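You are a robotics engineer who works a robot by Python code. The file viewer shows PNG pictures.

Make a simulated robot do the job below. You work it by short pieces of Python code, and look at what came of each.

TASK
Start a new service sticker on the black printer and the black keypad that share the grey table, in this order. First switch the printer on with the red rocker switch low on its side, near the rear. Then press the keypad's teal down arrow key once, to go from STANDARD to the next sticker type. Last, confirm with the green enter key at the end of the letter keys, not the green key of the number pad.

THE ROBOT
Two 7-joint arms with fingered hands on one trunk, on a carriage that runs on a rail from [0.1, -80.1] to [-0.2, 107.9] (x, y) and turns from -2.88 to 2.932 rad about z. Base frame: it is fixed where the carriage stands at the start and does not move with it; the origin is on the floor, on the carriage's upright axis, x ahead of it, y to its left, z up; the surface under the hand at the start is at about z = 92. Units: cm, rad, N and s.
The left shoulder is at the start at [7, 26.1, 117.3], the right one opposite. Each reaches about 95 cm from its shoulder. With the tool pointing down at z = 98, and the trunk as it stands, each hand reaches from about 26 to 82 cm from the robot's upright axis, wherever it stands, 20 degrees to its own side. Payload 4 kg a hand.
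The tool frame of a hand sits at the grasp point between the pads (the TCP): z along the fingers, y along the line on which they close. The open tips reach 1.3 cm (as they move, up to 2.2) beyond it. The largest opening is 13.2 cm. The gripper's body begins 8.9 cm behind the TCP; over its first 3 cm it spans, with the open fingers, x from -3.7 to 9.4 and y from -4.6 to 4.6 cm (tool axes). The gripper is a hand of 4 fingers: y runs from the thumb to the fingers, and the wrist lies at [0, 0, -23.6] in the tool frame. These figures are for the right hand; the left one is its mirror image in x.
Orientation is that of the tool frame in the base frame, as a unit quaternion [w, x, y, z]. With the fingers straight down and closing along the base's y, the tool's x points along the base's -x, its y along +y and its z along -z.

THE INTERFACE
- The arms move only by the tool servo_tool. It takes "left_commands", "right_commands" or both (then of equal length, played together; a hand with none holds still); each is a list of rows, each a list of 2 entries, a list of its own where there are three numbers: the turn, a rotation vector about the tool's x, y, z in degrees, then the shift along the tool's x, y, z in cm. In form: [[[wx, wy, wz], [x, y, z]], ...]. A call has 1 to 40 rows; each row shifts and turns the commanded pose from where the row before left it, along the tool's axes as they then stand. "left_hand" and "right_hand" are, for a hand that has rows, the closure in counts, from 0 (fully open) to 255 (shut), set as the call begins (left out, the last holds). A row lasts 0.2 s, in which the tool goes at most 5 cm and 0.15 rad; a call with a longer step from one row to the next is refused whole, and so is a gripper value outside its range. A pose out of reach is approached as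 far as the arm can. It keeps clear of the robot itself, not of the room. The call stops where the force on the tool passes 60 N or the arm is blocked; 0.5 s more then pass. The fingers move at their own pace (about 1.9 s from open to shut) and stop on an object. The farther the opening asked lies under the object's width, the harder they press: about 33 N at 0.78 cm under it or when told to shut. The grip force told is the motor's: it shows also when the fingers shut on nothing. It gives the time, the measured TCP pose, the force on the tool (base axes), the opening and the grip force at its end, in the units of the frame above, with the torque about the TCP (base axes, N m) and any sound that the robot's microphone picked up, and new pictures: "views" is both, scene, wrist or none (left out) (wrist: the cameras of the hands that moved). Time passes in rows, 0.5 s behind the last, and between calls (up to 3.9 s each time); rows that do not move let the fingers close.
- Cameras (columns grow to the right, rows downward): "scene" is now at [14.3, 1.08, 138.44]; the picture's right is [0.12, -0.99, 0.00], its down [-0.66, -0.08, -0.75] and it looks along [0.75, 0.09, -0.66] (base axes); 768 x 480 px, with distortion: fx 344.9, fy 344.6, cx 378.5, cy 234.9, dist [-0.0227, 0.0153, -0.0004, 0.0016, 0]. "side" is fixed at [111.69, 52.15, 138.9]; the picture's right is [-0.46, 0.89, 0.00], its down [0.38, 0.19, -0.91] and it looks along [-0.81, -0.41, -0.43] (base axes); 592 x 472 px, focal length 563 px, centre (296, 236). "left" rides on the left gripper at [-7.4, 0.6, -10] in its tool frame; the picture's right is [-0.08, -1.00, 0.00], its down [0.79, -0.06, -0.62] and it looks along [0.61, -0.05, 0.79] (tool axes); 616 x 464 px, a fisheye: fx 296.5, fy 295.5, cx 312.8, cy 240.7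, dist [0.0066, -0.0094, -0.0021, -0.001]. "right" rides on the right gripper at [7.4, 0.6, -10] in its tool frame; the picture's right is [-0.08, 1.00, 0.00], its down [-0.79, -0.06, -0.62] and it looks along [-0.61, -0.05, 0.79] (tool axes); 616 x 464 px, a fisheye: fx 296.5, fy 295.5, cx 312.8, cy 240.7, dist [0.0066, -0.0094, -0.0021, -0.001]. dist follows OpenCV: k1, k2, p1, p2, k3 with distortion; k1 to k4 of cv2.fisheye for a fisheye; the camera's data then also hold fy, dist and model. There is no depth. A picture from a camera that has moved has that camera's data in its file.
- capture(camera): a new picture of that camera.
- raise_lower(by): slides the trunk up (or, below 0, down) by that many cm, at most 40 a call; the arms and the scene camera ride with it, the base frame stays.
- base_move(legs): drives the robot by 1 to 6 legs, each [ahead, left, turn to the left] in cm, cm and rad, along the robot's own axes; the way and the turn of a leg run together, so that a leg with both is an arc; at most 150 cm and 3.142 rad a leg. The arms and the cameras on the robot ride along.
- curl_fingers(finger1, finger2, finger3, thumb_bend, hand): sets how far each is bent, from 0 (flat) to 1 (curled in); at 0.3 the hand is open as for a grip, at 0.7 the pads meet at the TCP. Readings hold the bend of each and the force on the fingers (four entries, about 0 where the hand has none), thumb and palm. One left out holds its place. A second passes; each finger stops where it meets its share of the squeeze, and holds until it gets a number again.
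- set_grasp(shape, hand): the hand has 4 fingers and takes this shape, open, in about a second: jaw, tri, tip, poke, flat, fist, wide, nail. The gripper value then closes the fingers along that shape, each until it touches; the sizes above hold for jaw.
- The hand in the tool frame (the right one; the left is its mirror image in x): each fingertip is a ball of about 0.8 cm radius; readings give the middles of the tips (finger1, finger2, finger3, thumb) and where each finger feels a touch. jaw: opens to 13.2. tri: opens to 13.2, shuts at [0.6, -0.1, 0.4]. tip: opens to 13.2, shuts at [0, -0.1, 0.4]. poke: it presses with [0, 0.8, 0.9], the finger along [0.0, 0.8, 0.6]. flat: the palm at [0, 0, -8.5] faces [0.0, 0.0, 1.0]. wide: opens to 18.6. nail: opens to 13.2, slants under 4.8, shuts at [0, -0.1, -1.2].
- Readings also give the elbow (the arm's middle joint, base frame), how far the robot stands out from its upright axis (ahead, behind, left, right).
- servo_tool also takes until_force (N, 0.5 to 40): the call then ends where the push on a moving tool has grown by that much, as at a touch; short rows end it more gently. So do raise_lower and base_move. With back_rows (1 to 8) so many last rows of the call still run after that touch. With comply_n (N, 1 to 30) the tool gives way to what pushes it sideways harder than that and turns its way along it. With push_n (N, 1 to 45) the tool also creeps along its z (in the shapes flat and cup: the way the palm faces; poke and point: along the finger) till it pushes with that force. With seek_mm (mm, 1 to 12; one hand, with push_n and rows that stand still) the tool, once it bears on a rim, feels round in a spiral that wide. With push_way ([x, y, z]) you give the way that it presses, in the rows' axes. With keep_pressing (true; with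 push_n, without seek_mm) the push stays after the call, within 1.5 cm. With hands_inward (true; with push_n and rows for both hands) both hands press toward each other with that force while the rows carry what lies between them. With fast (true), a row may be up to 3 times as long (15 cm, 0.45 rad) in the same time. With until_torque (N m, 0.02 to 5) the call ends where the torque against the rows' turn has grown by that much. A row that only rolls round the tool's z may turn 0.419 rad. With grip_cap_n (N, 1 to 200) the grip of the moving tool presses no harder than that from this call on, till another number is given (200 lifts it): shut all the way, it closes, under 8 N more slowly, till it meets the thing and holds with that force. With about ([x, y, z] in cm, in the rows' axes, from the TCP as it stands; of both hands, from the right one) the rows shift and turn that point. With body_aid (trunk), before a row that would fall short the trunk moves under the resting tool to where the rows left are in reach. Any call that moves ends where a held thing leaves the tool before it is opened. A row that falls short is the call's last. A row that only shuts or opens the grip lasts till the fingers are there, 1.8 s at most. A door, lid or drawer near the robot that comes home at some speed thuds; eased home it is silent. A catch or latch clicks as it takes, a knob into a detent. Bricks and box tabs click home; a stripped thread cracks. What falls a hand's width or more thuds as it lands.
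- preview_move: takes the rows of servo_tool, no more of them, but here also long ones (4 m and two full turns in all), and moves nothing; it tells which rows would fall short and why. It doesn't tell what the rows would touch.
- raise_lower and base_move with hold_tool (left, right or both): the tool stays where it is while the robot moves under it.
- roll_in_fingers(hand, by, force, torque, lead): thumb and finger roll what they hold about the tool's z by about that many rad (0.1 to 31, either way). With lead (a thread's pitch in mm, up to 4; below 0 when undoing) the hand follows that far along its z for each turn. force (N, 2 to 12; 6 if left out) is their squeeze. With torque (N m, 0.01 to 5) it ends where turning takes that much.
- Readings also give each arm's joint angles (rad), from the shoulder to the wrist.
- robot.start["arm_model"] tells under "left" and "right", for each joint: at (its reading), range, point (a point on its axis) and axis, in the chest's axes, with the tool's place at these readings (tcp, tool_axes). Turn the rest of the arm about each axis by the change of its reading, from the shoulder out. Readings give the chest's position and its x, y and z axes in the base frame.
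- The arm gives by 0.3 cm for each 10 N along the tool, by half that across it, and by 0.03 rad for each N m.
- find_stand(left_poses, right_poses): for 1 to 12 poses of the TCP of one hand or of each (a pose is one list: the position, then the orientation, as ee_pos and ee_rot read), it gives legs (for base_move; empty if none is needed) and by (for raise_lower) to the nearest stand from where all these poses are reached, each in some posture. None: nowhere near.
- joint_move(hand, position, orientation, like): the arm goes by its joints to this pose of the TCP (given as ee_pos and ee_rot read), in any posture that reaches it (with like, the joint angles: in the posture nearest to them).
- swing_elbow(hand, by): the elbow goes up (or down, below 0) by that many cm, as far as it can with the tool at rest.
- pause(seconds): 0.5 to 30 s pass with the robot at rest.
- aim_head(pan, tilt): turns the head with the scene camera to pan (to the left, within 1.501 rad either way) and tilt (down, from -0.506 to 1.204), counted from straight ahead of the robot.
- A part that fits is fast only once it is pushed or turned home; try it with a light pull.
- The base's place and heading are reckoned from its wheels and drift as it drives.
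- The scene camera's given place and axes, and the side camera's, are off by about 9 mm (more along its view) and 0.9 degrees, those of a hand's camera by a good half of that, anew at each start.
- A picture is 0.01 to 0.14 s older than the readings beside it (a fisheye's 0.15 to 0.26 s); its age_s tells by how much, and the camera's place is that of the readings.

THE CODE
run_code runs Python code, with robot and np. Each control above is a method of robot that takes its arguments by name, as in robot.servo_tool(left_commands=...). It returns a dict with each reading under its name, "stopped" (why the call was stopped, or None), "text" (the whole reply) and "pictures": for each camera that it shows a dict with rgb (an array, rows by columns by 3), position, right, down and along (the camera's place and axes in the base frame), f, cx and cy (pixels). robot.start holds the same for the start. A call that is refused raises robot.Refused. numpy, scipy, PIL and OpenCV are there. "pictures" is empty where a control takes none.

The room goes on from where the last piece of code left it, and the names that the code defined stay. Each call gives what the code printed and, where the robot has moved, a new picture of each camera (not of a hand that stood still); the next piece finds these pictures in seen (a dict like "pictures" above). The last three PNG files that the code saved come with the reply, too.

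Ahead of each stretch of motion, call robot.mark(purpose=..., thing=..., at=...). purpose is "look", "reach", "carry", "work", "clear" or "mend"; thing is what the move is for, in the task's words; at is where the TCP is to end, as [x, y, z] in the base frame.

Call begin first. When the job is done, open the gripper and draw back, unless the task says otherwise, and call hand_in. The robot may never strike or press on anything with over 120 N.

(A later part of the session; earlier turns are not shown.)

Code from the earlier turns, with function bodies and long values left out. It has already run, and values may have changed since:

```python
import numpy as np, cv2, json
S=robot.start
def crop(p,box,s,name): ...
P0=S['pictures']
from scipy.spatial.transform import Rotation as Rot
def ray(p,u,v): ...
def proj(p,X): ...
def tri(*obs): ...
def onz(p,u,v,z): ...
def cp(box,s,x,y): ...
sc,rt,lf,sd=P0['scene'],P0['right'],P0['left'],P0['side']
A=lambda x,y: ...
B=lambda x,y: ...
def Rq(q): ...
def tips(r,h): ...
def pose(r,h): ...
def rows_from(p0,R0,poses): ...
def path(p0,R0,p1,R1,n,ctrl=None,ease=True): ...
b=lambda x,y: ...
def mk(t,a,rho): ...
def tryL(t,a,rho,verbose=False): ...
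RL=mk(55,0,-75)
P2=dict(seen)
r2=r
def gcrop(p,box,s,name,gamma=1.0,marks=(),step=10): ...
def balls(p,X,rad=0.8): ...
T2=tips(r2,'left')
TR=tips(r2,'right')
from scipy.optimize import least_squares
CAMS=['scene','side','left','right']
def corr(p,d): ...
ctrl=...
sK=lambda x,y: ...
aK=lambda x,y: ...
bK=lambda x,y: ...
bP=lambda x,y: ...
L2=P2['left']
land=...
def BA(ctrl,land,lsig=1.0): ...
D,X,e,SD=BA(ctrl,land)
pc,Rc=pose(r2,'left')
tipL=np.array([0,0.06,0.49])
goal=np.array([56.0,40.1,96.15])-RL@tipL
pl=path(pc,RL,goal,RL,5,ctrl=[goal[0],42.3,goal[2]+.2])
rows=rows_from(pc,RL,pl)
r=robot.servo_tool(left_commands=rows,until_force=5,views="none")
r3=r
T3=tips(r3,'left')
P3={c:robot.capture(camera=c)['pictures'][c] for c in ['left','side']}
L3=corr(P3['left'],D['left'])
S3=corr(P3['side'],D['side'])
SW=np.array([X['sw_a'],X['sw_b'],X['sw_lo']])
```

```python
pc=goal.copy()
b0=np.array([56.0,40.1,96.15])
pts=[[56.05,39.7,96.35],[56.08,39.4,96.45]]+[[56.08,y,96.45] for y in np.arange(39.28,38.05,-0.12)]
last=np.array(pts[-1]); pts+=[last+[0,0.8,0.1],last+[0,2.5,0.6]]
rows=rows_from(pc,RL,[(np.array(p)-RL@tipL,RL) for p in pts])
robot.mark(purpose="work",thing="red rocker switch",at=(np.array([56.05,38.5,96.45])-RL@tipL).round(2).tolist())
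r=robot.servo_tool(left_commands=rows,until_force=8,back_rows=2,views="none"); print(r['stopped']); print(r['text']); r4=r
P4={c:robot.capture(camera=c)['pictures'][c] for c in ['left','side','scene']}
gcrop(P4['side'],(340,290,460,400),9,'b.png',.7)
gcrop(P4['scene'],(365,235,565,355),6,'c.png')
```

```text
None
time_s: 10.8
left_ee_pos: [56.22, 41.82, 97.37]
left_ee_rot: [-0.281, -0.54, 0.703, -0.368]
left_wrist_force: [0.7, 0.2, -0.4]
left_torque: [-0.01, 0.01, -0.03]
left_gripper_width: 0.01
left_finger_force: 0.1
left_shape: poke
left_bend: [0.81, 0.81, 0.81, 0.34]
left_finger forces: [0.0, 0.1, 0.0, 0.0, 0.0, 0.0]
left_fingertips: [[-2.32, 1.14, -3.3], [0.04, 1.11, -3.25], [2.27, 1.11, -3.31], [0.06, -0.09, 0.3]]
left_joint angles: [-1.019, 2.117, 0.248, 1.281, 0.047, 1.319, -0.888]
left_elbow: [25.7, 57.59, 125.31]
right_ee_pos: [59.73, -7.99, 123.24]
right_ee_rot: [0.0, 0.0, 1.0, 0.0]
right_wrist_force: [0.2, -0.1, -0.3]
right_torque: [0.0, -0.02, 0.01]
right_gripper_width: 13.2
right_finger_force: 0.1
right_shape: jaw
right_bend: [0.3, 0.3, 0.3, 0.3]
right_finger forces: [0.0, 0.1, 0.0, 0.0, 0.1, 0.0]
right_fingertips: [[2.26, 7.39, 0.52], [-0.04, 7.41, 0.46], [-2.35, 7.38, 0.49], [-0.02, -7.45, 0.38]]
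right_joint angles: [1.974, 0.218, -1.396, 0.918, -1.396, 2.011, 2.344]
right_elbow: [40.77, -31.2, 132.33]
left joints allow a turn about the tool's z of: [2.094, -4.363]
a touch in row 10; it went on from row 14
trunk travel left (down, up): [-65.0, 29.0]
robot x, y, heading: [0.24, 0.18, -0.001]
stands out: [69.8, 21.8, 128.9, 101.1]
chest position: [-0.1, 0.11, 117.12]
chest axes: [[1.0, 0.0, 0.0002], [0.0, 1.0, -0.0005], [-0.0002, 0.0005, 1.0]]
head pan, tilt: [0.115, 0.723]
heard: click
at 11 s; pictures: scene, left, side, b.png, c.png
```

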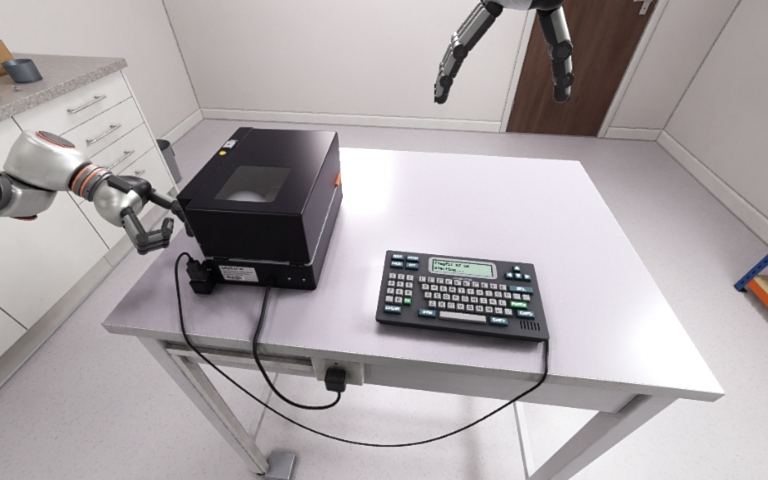

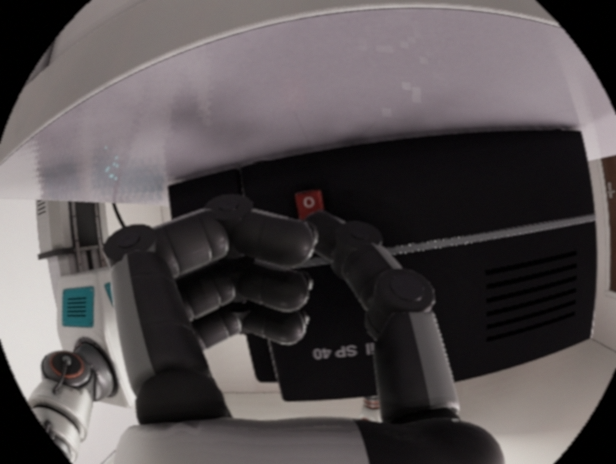

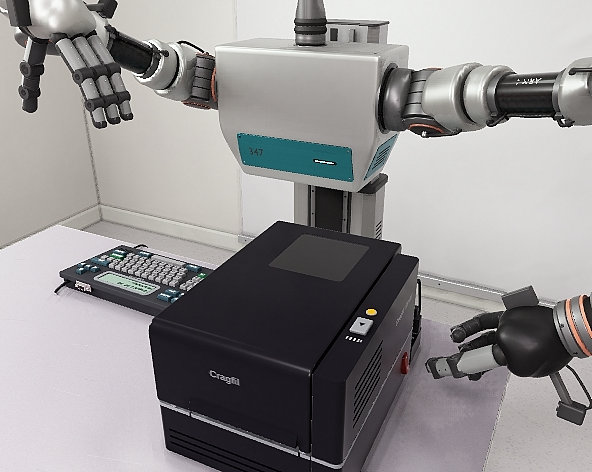

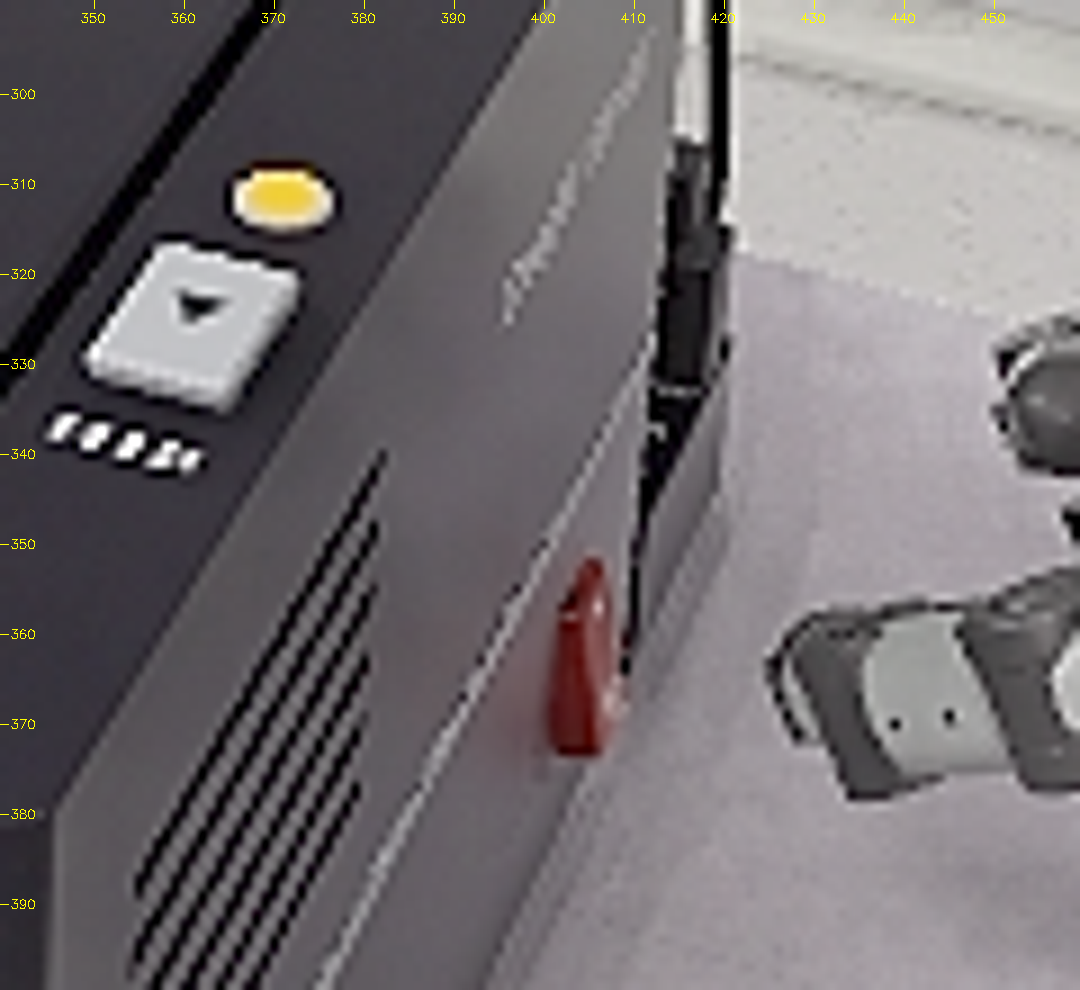

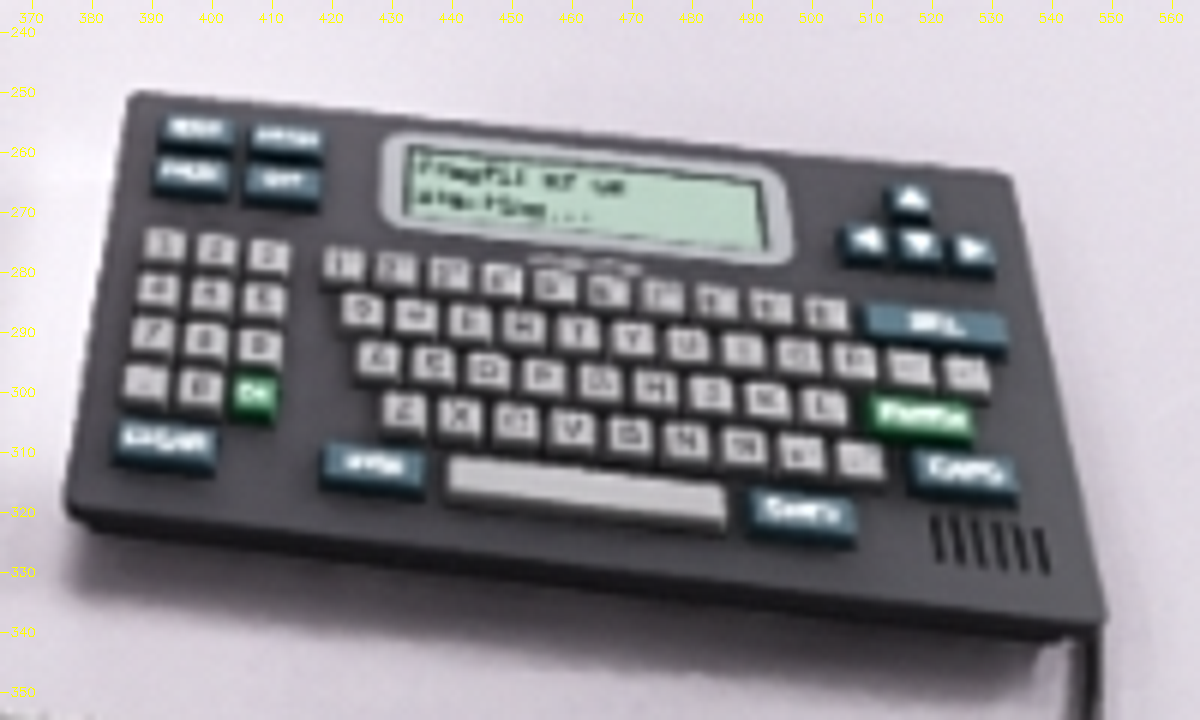

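```python
pc,Rc=pose(r4,'left')
pe=np.array([53.0,52.0,107.0])
rows=rows_from(pc,Rc,path(pc,Rc,pe,Rc,7,ctrl=[55.5,48,100]))
pv=robot.preview_move(left_commands=rows); print(pv['text'])
robot.mark(purpose="clear",thing="red rocker switch",at=pe.tolist())
r=robot.servo_tool(left_commands=rows,views="none"); print(r['stopped'],r['left_ee_pos'])
RR_=Rot.from_euler('y',-4,degrees=True).as_matrix()@Rot.from_euler('x',-15,degrees=True).as_matrix()@np.diag([-1.,1,-1])
print(RR_.round(3), RR_.T@np.array([0.07,0,-1]))
tipR=np.array([0,0.06,0.49])
hov=X['down']+np.array([-0.35,0,5.3])-RR_@tipR
robot.mark(purpose="reach",thing="teal down arrow key",at=hov.round(2).tolist())
r=robot.set_grasp(shape="poke",hand="right")
pc,Rc=pose(r,'right')
rows=rows_from(pc,Rc,path(pc,Rc,hov,RR_,12,ctrl=[hov[0]+.5,hov[1],112]))
pv=robot.preview_move(right_commands=rows); print(pv['text'])
if 'every row is in reach' in pv['text']:
    r=robot.servo_tool(right_commands=rows,views="none"); print(r['text']); r5=r
```

```text
every row is in reach
left fingertips at the last pose, as now bent (base frame): [[52.5, 56.1, 106.9], [51.9, 54.8, 108.7], [51.3, 53.5, 110.5], [53.0, 51.6, 106.8]]
None [52.87, 51.81, 106.88]
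[[-0.998  0.018  0.067]
 [ 0.     0.966 -0.259]
 [-0.07  -0.258 -0.964]] [-7.30097741e-05  2.59452376e-01  9.68289450e-01]
every row is in reach
right fingertips at the last pose, as now bent (base frame): [[51.3, -14.8, 103.8], [53.6, -14.6, 103.6], [55.9, -14.8, 104.1], [53.8, -16.2, 100.8]]
time_s: 17.2
left_ee_pos: [52.91, 51.69, 106.8]
left_ee_rot: [-0.281, -0.54, 0.703, -0.368]
left_wrist_force: [-0.3, -0.3, -0.5]
left_torque: [0.03, -0.02, -0.01]
left_gripper_width: 0.01
left_finger_force: 0.1
left_shape: poke
left_bend: [0.81, 0.81, 0.81, 0.34]
left_finger forces: [0.0, 0.0, 0.0, 0.0, 0.1, 0.1]
left_fingertips: [[-2.32, 1.14, -3.3], [0.04, 1.11, -3.25], [2.27, 1.11, -3.31], [0.02, -0.02, 0.27]]
left_joint angles: [-0.824, 2.049, 0.161, 1.038, -0.035, 1.669, -0.831]
left_elbow: [21.84, 59.03, 126.56]
right_ee_pos: [53.64, -16.26, 101.04]
right_ee_rot: [0.032, 0.004, 0.991, -0.131]
right_wrist_force: [-0.2, 0.6, 0.0]
right_torque: [0.01, 0.0, 0.03]
right_gripper_width: 0.0
right_finger_force: 0.0
right_shape: poke
right_bend: [0.81, 0.81, 0.81, 0.34]
right_finger forces: [0.0, 0.0, 0.1, 0.0, 0.1, 0.0]
right_fingertips: [[2.27, 1.11, -3.35], [-0.01, 1.2, -3.3], [-2.35, 1.08, -3.29], [-0.04, -0.01, 0.32]]
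right_joint angles: [1.915, 0.483, -1.84, 1.623, -1.452, 1.658, 2.66]
right_elbow: [39.74, -40.93, 128.24]
right joints allow a turn about the tool's z of: [0.349, -5.585]
trunk travel left (down, up): [-65.0, 29.0]
robot x, y, heading: [0.24, 0.18, -0.001]
stands out: [62.8, 21.8, 128.9, 101.1]
chest position: [0.01, 0.06, 117.27]
chest axes: [[1.0, 0.0, 0.0], [0.0, 1.0, 0.0001], [0.0, -0.0001, 1.0]]
head pan, tilt: [0.115, 0.723]
at 17 s; pictures: scene, right, left, side
```

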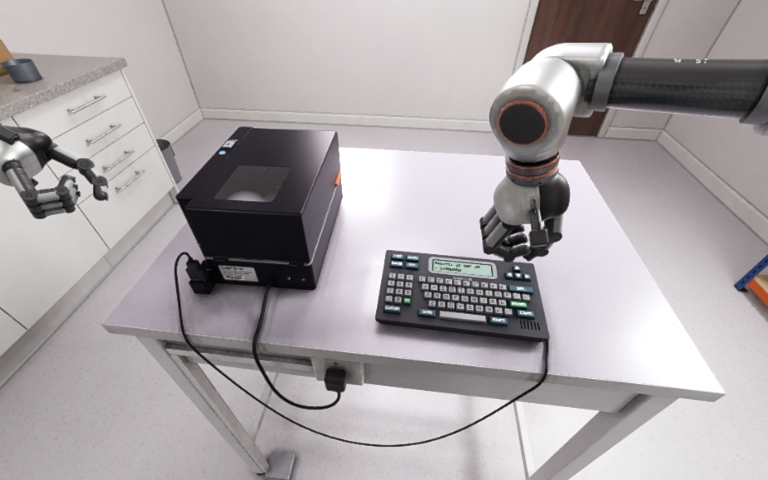

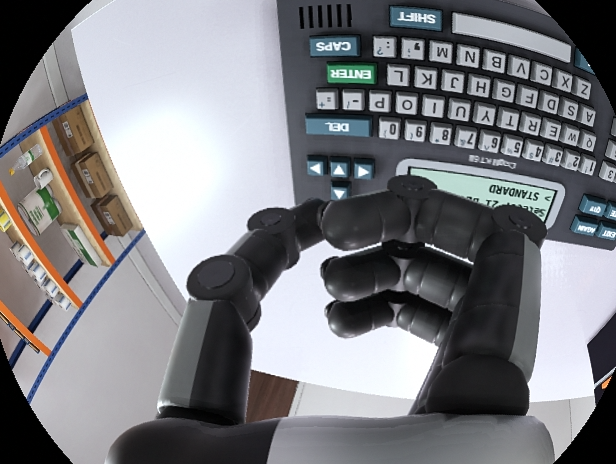

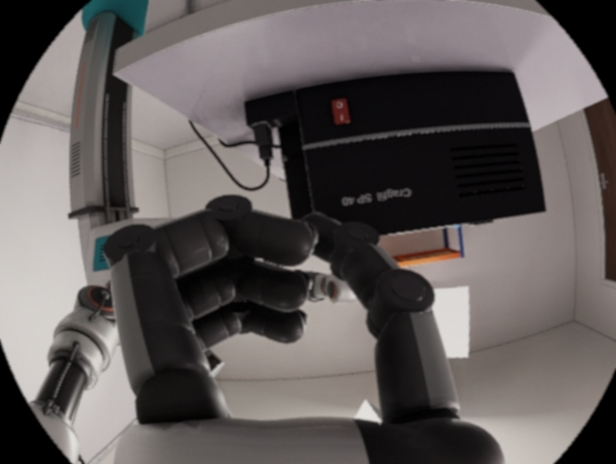

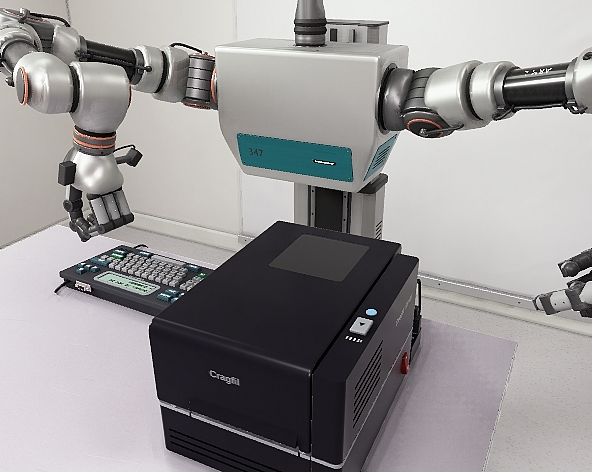

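```python
P5=dict(seen); T5=tips(r5,'right'); print(T5)
R5=corr(P5['right'],D['right']); S5=corr(P5['side'],D['side']); C5=corr(P5['scene'],D['scene'])
KK=np.array([X[k] for k in ['down','up','enter','caps','lcd3','lcd4']])
print(proj(R5,KK).round(1)); print(proj(R5,T5).round(1))
gcrop(R5,(280,30,430,210),7,'a.png',.9,[tuple(u) for u in proj(R5,KK)])
gcrop(R5,(230,180,420,350),6,'b.png',.5,balls(R5,T5))
gcrop(S5,(55,185,145,290),11,'c.png',.7,balls(S5,T5)+[tuple(u) for u in proj(S5,KK)])
print({k:v for k,v in P5['right'].items() if k!='rgb'})
```

```text
[[ 51.18392079 -14.31874417 103.83404738]
 [ 53.46376532 -14.24378701 103.90948193]
 [ 55.79756619 -14.3611972  104.08178502]
 [ 53.69970844 -16.35278224 100.7368064 ]]
[[336.1 166.7]
 [337.2 190.2]
 [347.9  69.6]
 [329.8  42.1]
 [407.1 162.7]
 [554.2 186.7]]
[[351.1 213.5]
 [353.2 268.6]
 [349.  310.7]
 [316.9 213.3]]
{'position': array([ 45.67, -13.11, 110.16]), 'right': array([ 0.092 ,  0.9631, -0.2532]), 'down': array([0.7421, 0.1032, 0.6623]), 'along': array([ 0.6639, -0.2489, -0.7051]), 'f': 296.5, 'cx': 312.8, 'cy': 240.7, 'fy': 295.5, 'dist': array([ 0.0066, -0.0094, -0.0021, -0.001 ]), 'model': 'fisheye', 'age_s': 0.171}
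at 17 s; pictures: a.png, b.png, c.png
```

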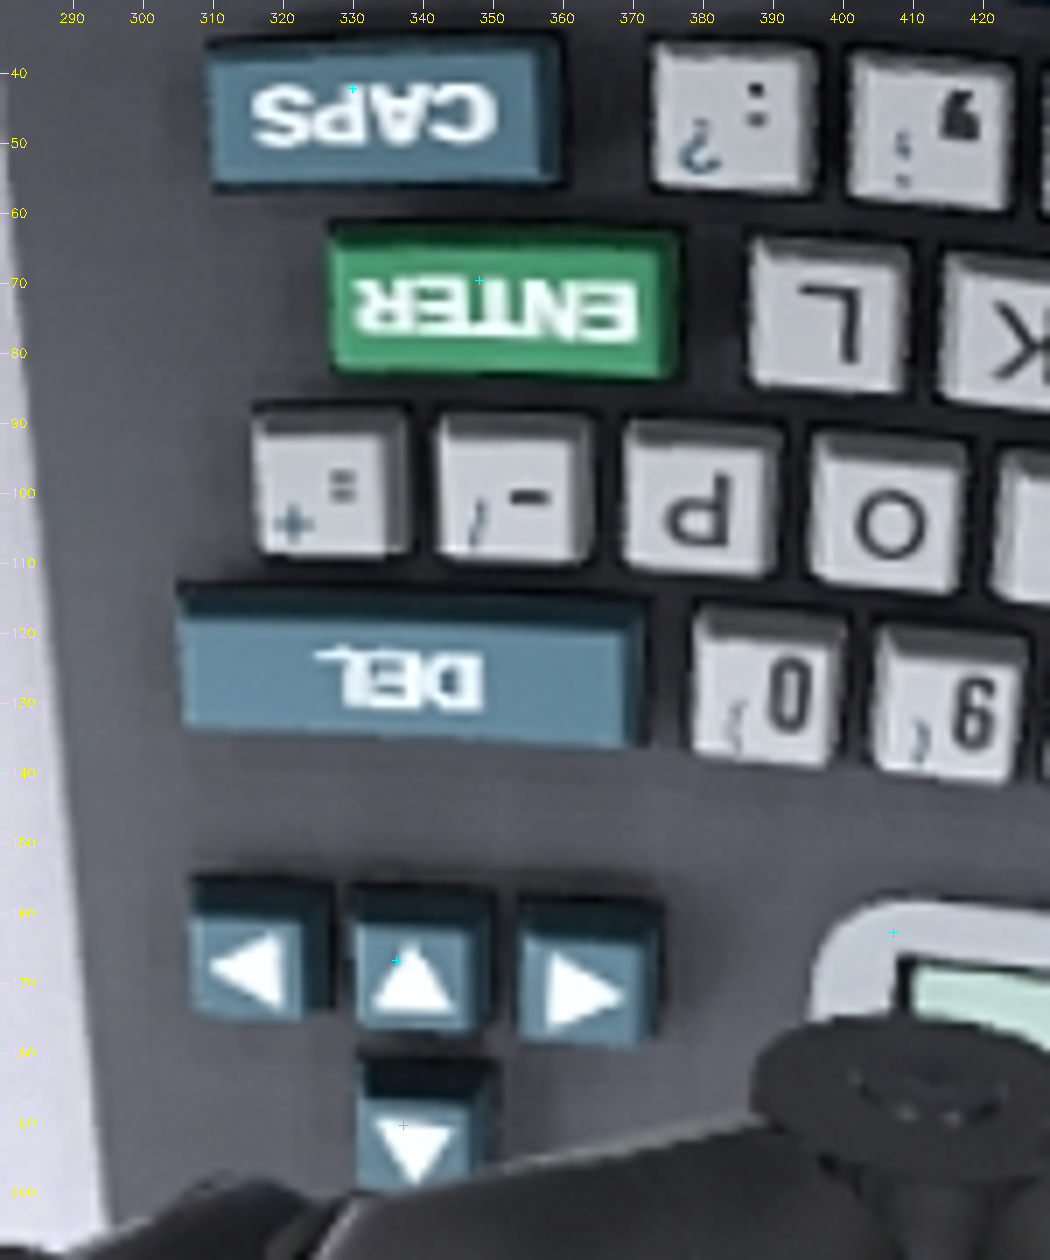

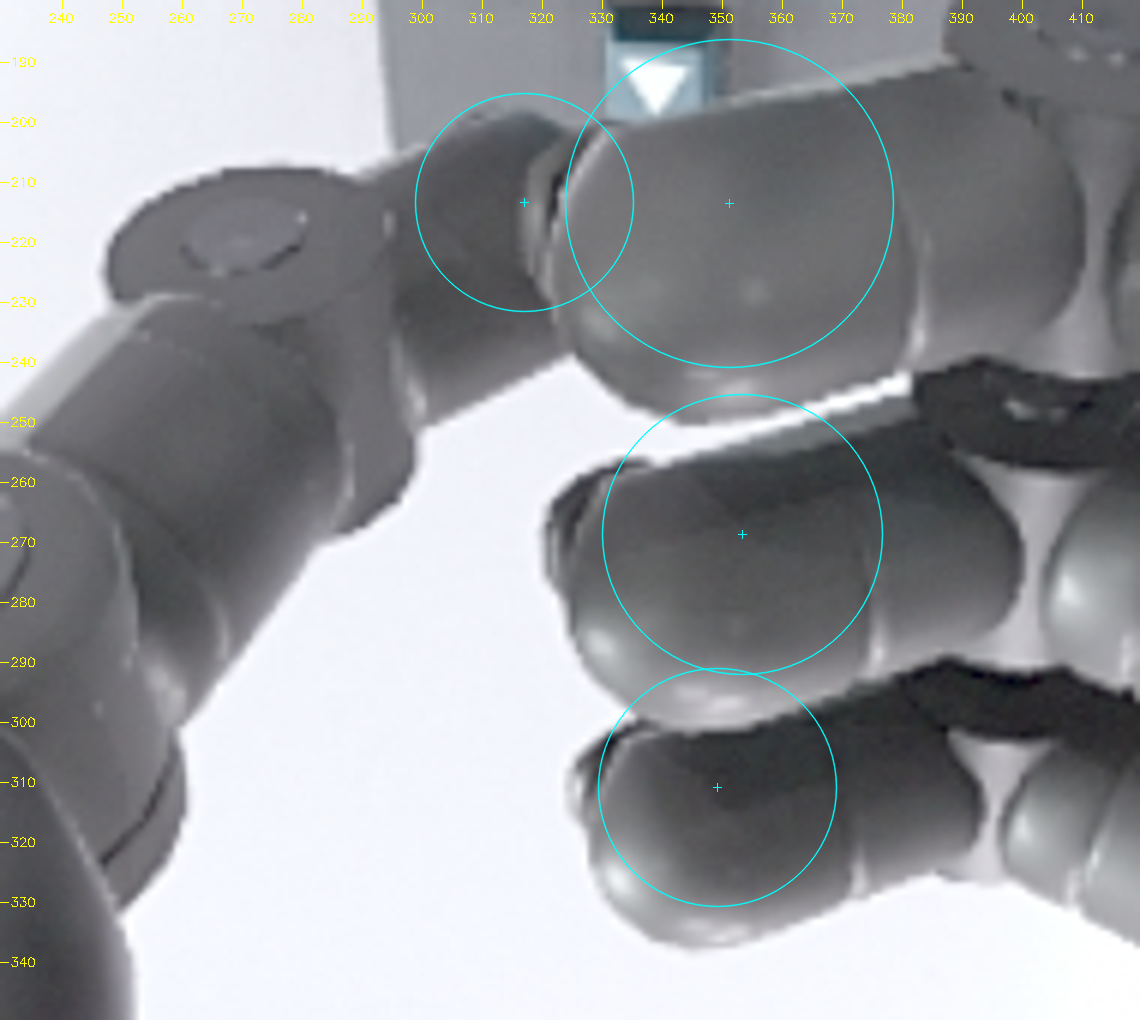

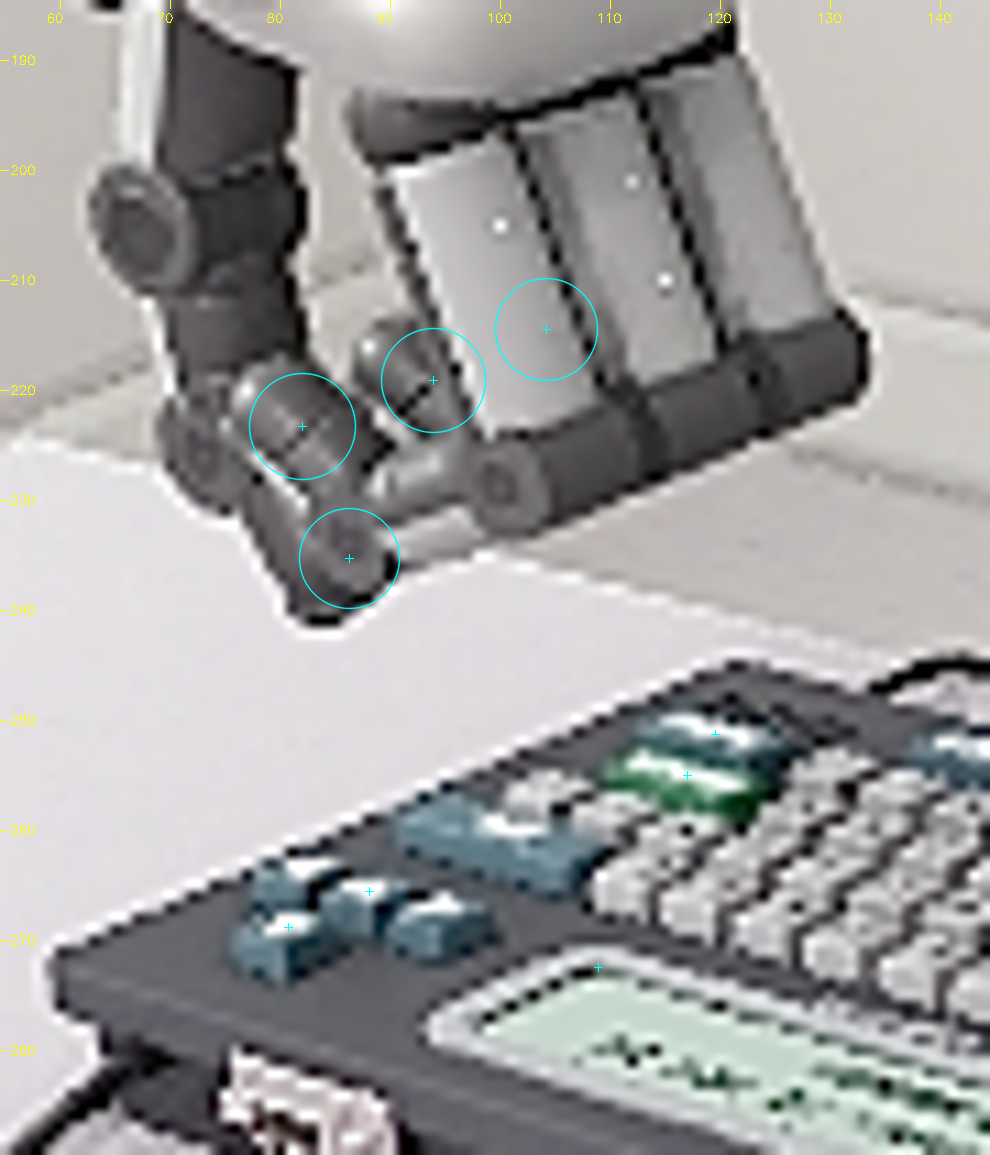

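```python
p5=P5['right']
land2={k:list(v) for k,v in land.items()}
for k,uv in dict(down=(338.7,170),up=(339,193),enter=(350.5,74),caps=(333,46),lcd3=(409,167.3)).items(): land2[k].append(('right',p5,uv))
land2['left']=[aK(866,241),bK(313,378),sK(316,268),('right',p5,(362.7,171.3))]
land2['right']=[aK(970,250),bK(180,397),sK(228,240),('right',p5,(315.7,168))]
land2['sw_lo']=[('left',L2,(340,175.5)),('side',sd,(402.2,373.5)),('left',P3['left'],(322,199))]
ctrl2=list(ctrl)
for i,uv in enumerate([(347.5,224.5),(347.5,279),(348,319),(317.5,220.5)]): ctrl2.append(('right',p5,T5[i],uv,2.5))
ctrl2+=[('side',P5['side'],T5[2],(80.5,222),1.),('side',P5['side'],T5[3],(85.3,236.5),1.)]
D2,X2,e,SD=BA(ctrl2,land2,0.7)
for k in D2: print(k,D2[k].round(2))
for k in ['down','up','left','right','enter','caps','ok']: print(k,X2[k].round(2),SD[k].round(2))
print(e[24:24+2*len(ctrl2)].round(1)); print(e[24+2*len(ctrl2):].round(1))
R5=corr(P5['right'],D2['right'])
gcrop(R5,(230,150,420,350),6,'b.png',.5,balls(R5,T5)+[tuple(u) for u in proj(R5,np.array([X2[k] for k in ['down','up','left','right']]))])
```

```text
scene [-0.44  0.47 -0.22 -0.35 -0.55 -0.27]
side [-0.4  -0.15  0.34  0.2  -0.09  0.2 ]
left [-0.13 -0.07 -1.4   0.15 -0.    0.08]
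right [-0.15  0.26 -0.13 -0.56  0.02  0.06]
down [ 54.25 -16.38  95.45] [0.11 0.06 0.13]
up [ 55.81 -16.4   95.57] [0.11 0.06 0.12]
left [ 54.26 -14.97  95.39] [0.1  0.06 0.13]
right [ 54.2  -17.78  95.42] [0.1  0.07 0.13]
enter [ 48.64 -15.53  95.03] [0.09 0.06 0.16]
caps [ 47.13 -16.36  94.88] [0.09 0.07 0.16]
ok [47.41  1.37 94.84] [0.12 0.09 0.14]
[-0.4 -0.2 -0.3 -0.6 -0.3 -0.4  0.3  0.3  0.2 -0.7  0.6 -1.1 -0.3  2.
  0.1  2.3 -0.4  1.9 -0.3  1.7  0.6 -0.6  0.7 -0.4  1.4  1.1  1.1  0.1
  0.4 -0.1  0.8  0.   0.3 -0.4 -0.  -0.7  1.1 -1.3  2.  -1.7  0.1 -1.4
 -0.6 -1.1  1.   1.2  0.5 -1.2]
[-0.1  0.3  0.1  0.3  1.1  0.  -0.3  0.1  0.5  0.4  0.2 -0.1  0.3  0.2
 -0.1  0.3 -0.7  0.  -0.3  0.4 -0.2 -0.2  0.  -0.2  0.4  0.1  0.8 -0.5
 -0.8  0.3 -1.3 -0.4 -0.4 -0.1 -0.1  0.2 -0.1 -0.1  0.4  0.2  0.3  0.1
  0.5 -0.3 -0.3  0.3  1.7  0.1 -0.  -0.   0.3 -0.4 -0.7  0.  -1.  -0.1
 -0.5  0.3 -0.4 -0.3  0.1 -0.2  0.5 -0.7  0.  -0.3  0.3  0.4  0.7 -0.
  0.4 -0.1  0.1 -0.   0.1 -0.  -1.5  2.2 -1.6 -2.  -0.  -2.3 -0.3  0.4
 -1.  -0.  -0.4 -0.   0.9 -2.3 -0.3  0.1 -0.2  0.3 -0.4 -0.4 -0.3  0.4
 -0.1 -0.2 -0.3  0.8  0.1  0.3 -0.1  0.7 -0.3  1.4  0.2  5.9 -0.   0.4
 -0.3 -0.8 -0.4 -0.1  0.2  0.  -0.  -0.1 -0.2 -0.1  0.   0.2  0.4  0.2
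  0.4 -0.  -0.3  0.1]
at 17 s; pictures: b.png
```

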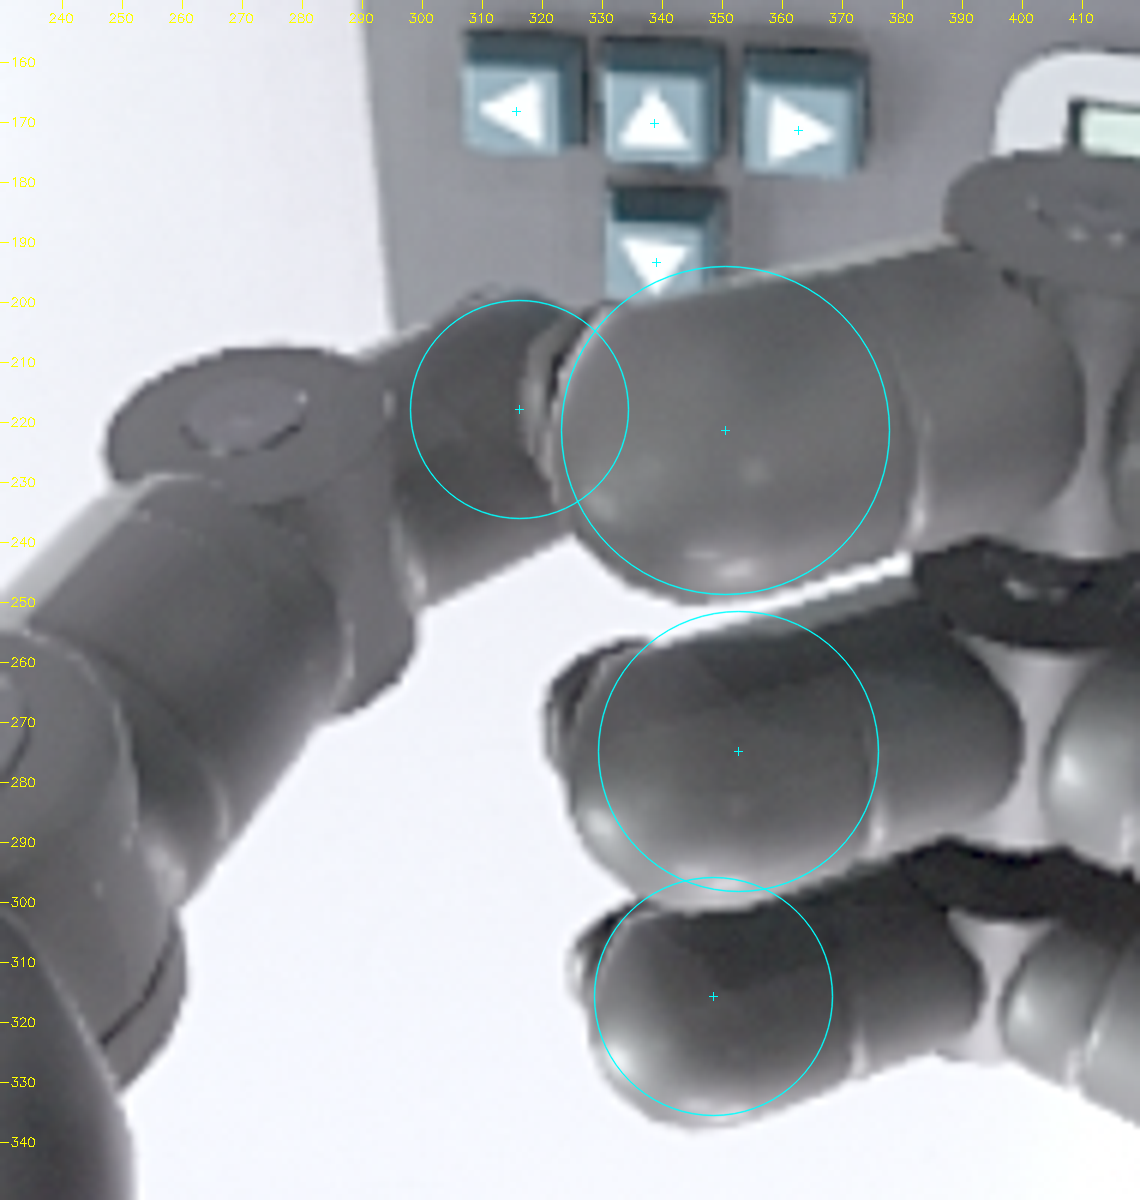

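```python
pc,Rc=pose(r5,'right')
tgt=np.array([54.15,-16.42,97.05])
dlt=tgt-T5[3]; print(dlt)
pl=path(pc,Rc,pc+dlt,Rc,5,ctrl=pc+[dlt[0],dlt[1],dlt[2]*.4])
robot.mark(purpose="reach",thing="teal down arrow key",at=(pc+dlt).round(2).tolist())
r=robot.servo_tool(right_commands=rows_from(pc,Rc,pl),until_force=3,views="none"); r6=r
print(r['stopped']); print('\n'.join(l for l in r['text'].split('\n') if not l.startswith('left')))
T6=tips(r6,'right'); print(T6)
P6={c:robot.capture(camera=c)['pictures'][c] for c in ['right','side','scene']}
KK=np.array([X2[k] for k in ['down','up','left','right','enter','caps']])
R6=corr(P6['right'],D2['right']); S6=corr(P6['side'],D2['side']); C6=corr(P6['scene'],D2['scene'])
gcrop(R6,(240,70,400,260),6,'a.png',.6,balls(R6,T6[3])+[tuple(u) for u in proj(R6,KK)])
gcrop(S6,(55,215,135,290),13,'b.png',.7,balls(S6,T6[3])+[tuple(u) for u in proj(S6,KK)])
gcrop(C6,(475,235,555,320),12,'c.png',.7,balls(C6,T6[3])+[tuple(u) for u in proj(C6,KK)])
```

```text
[ 0.45029156 -0.06721776 -3.6868064 ]
None
time_s: 19.1
right_ee_pos: [54.23, -16.63, 97.38]
right_ee_rot: [0.032, 0.004, 0.991, -0.131]
right_wrist_force: [-0.6, 0.2, 0.1]
right_torque: [-0.01, 0.02, -0.01]
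right_gripper_width: 0.0
right_finger_force: 0.1
right_shape: poke
right_bend: [0.81, 0.81, 0.81, 0.34]
right_finger forces: [0.0, 0.0, 0.0, 0.1, 0.0, 0.0]
right_fingertips: [[2.27, 1.11, -3.35], [-0.01, 1.2, -3.3], [-2.35, 1.08, -3.29], [-0.04, -0.01, 0.32]]
right_joint angles: [1.857, 0.478, -1.864, 1.616, -1.501, 1.609, 2.669]
right_elbow: [40.3, -40.72, 125.87]
right joints allow a turn about the tool's z of: [0.349, -5.585]
trunk travel left (down, up): [-65.0, 29.0]
robot x, y, heading: [0.24, 0.18, -0.001]
stands out: [63.3, 21.9, 128.9, 101.1]
chest position: [0.01, 0.07, 117.27]
chest axes: [[1.0, 0.0, 0.0], [0.0, 1.0, 0.0], [0.0, 0.0, 1.0]]
head pan, tilt: [0.115, 0.723]
[[ 51.77392079 -14.68874417 100.17404738]
 [ 54.05376532 -14.61378701 100.24948193]
 [ 56.38756619 -14.7311972  100.42178502]
 [ 54.28970844 -16.72278224  97.0768064 ]]
at 19 s; pictures: scene, right, side, a.png, b.png, c.png
```

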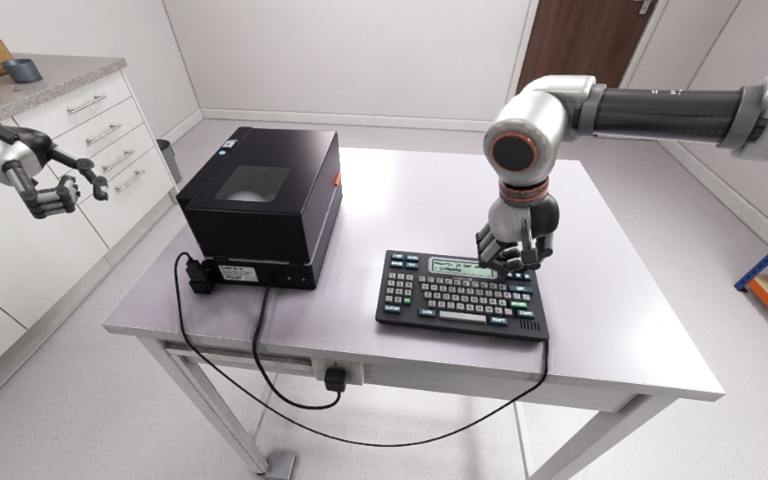

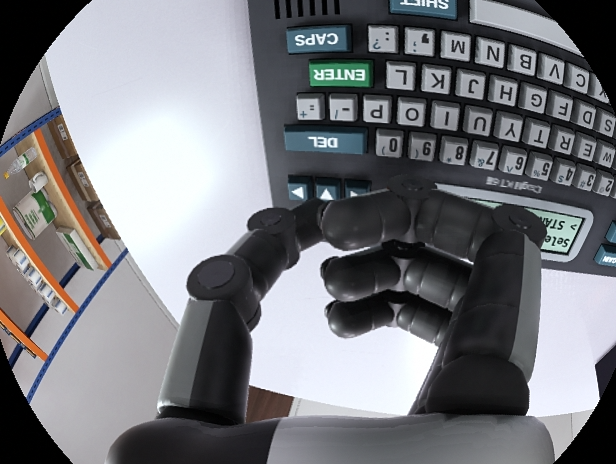

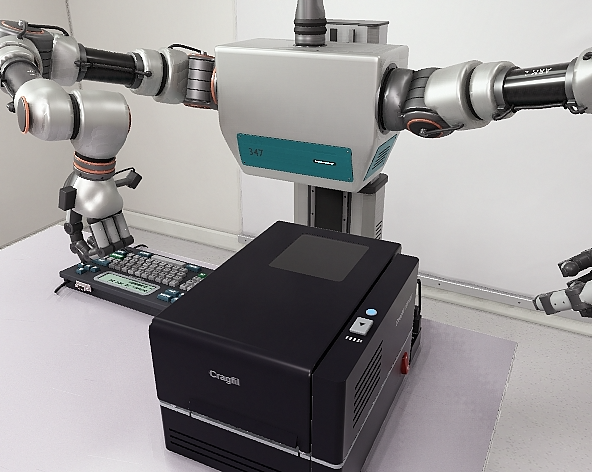

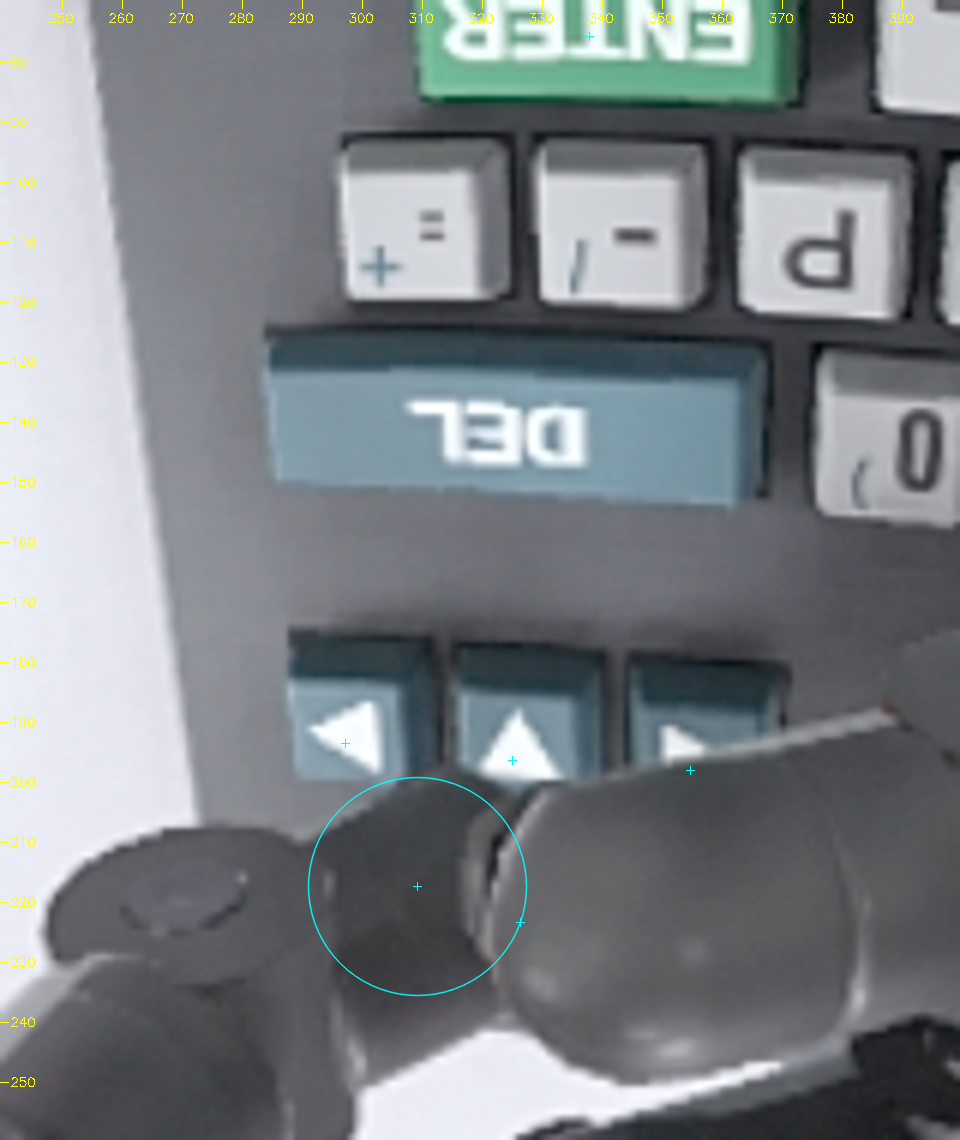

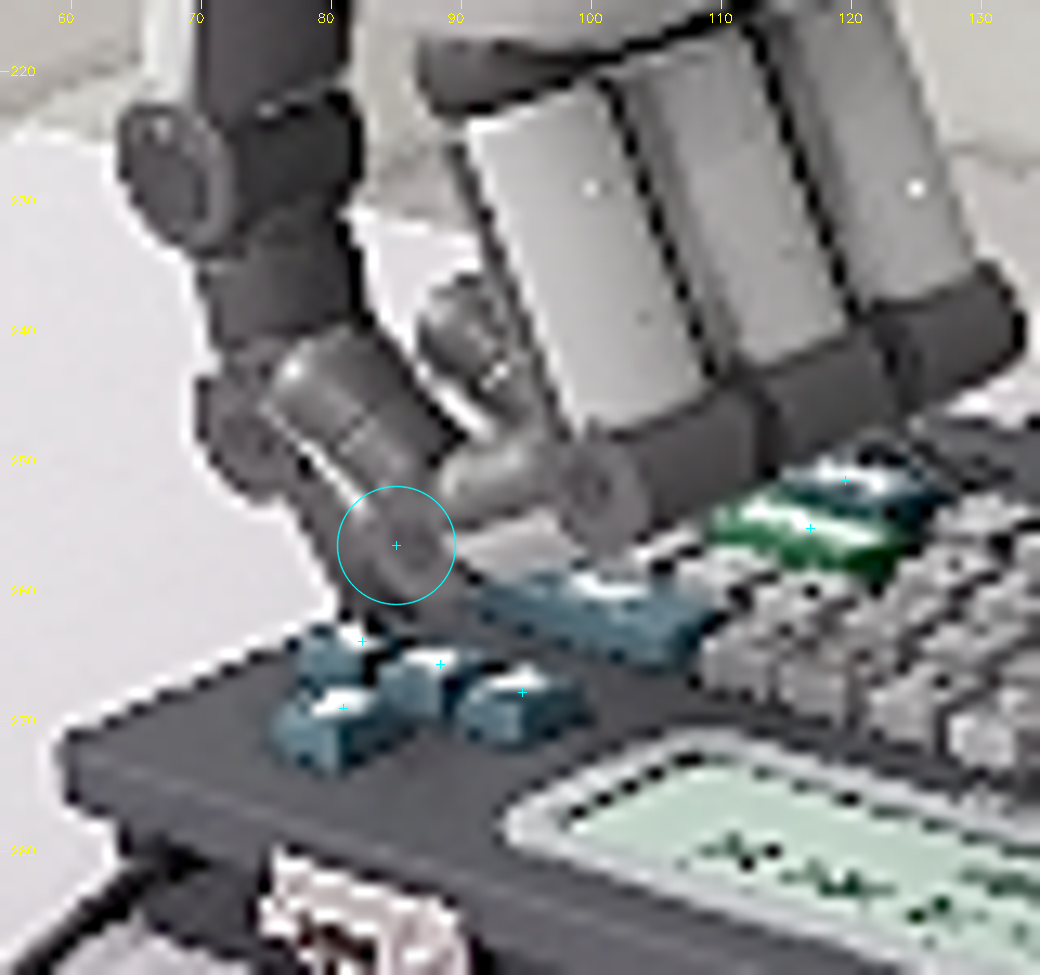

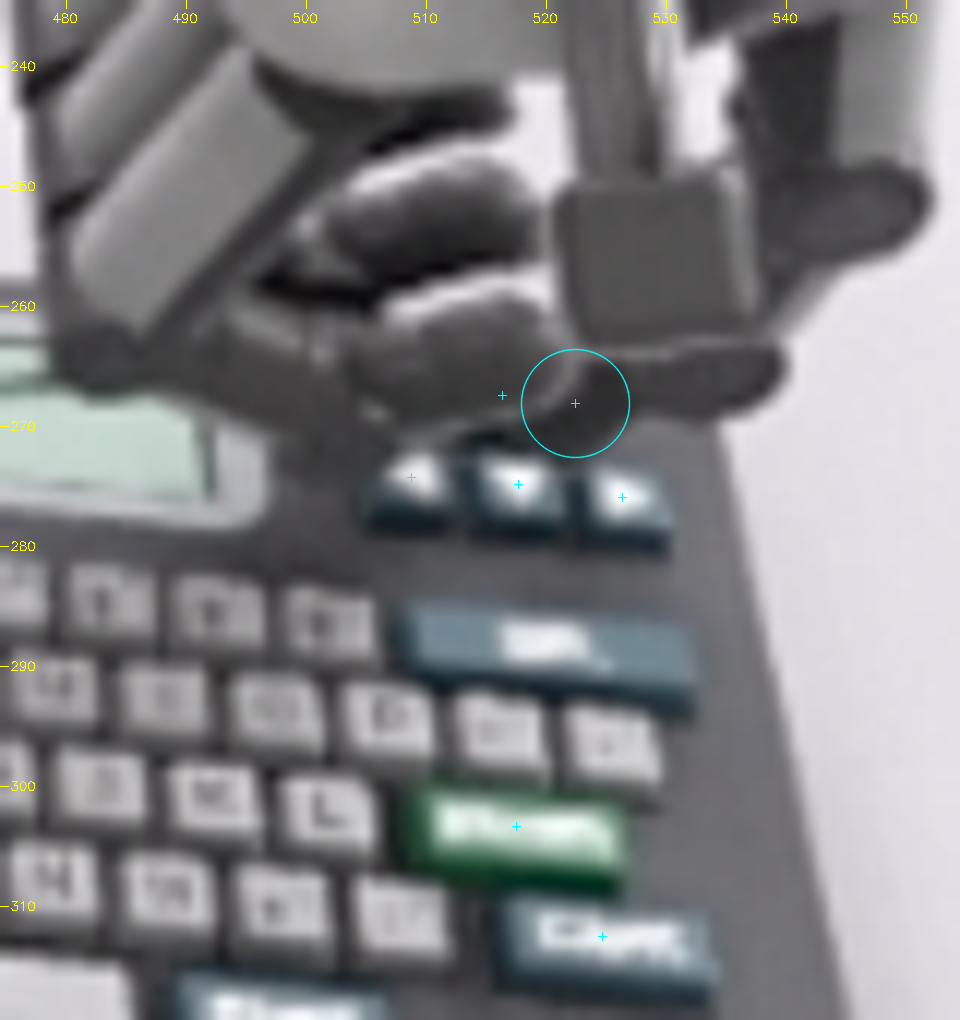

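```python
c=robot.capture(camera='right'); print(c.keys()); print(c['text'][:1500])
for p in (P5['right'],P6['right'],c['pictures']['right'],seen['right']): print(p['position'],p['along'],p['right'])
off=Rq(r2['right_ee_rot']).T@(P0['right']['position']-np.array(S['right_ee_pos'])); print(off)
for rr,p in ((r5,P5['right']),(r6,P6['right'])):
    pc,Rc=pose(rr,'right'); print(Rc.T@(p['position']-pc))
```

```text
dict_keys(['stopped', 'text', 'taken', 'pictures'])
taken
[ 45.67 -13.11 110.16] [ 0.6639 -0.2489 -0.7051] [ 0.092   0.9631 -0.2532]
[ 46.3  -13.18 106.46] [ 0.6634 -0.2489 -0.7057] [ 0.0938  0.9633 -0.2516]
[ 46.3  -13.18 106.46] [ 0.6634 -0.2489 -0.7057] [ 0.0938  0.9633 -0.2516]
[ 46.3  -13.18 106.46] [ 0.6634 -0.2489 -0.7057] [ 0.0938  0.9633 -0.2516]
[ 7.48  0.77 -9.88]
[  7.3641722    0.54691201 -10.10384358]
[  7.32669677   0.84763353 -10.14075105]
at 19 s; pictures: none, as the robot has not moved
```

```python
print(robot.preview_move(right_commands=[[[0,0,0],[0,0,0]]])['text'])
r=robot.pause(seconds=0.5); r7=r
print('\n'.join(l for l in r['text'].split('\n') if not l.startswith('left')))
p7=robot.capture(camera='right')['pictures']['right']
pc,Rc=pose(r7,'right'); print(p7['position'],Rc.T@(p7['position']-pc)); T7=tips(r7,'right'); print(T7[3])
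R7=corr(p7,D2['right'])
gcrop(R7,(240,70,400,260),6,'a.png',.6,balls(R7,T7[3])+[tuple(u) for u in proj(R7,KK)])
```

```text
every row is in reach
right fingertips at the last pose, as now bent (base frame): [[51.8, -14.6, 100.2], [54.1, -14.6, 100.3], [56.4, -14.6, 100.5], [54.3, -16.6, 97.2]]
time_s: 19.6
right_ee_pos: [54.21, -16.62, 97.38]
right_ee_rot: [0.032, 0.004, 0.991, -0.131]
right_wrist_force: [-0.5, -0.6, -0.2]
right_mean force: [0.2, 0.03, -0.41]
right_torque: [0.0, 0.0, -0.01]
right_gripper_width: 0.0
right_finger_force: 0.1
right_shape: poke
right_bend: [0.81, 0.81, 0.81, 0.34]
right_finger forces: [0.0, 0.1, 0.0, 0.0, 0.1, 0.1]
right_fingertips: [[2.27, 1.11, -3.35], [-0.01, 1.2, -3.3], [-2.35, 1.08, -3.29], [-0.04, -0.01, 0.32]]
right_joint angles: [1.857, 0.478, -1.864, 1.616, -1.501, 1.609, 2.669]
right_elbow: [40.3, -40.72, 125.87]
trunk travel left (down, up): [-65.0, 29.0]
robot x, y, heading: [0.24, 0.18, -0.001]
stands out: [63.3, 21.8, 128.9, 101.1]
chest position: [0.01, 0.07, 117.27]
chest axes: [[1.0, 0.0, 0.0], [0.0, 1.0, 0.0], [0.0, 0.0, 1.0]]
head pan, tilt: [0.115, 0.723]
[ 46.29 -13.17 106.46] [  7.31671757   0.8477966  -10.14012746]
[ 54.26970844 -16.71278224  97.0768064 ]
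at 20 s; pictures: scene, side, a.png
```

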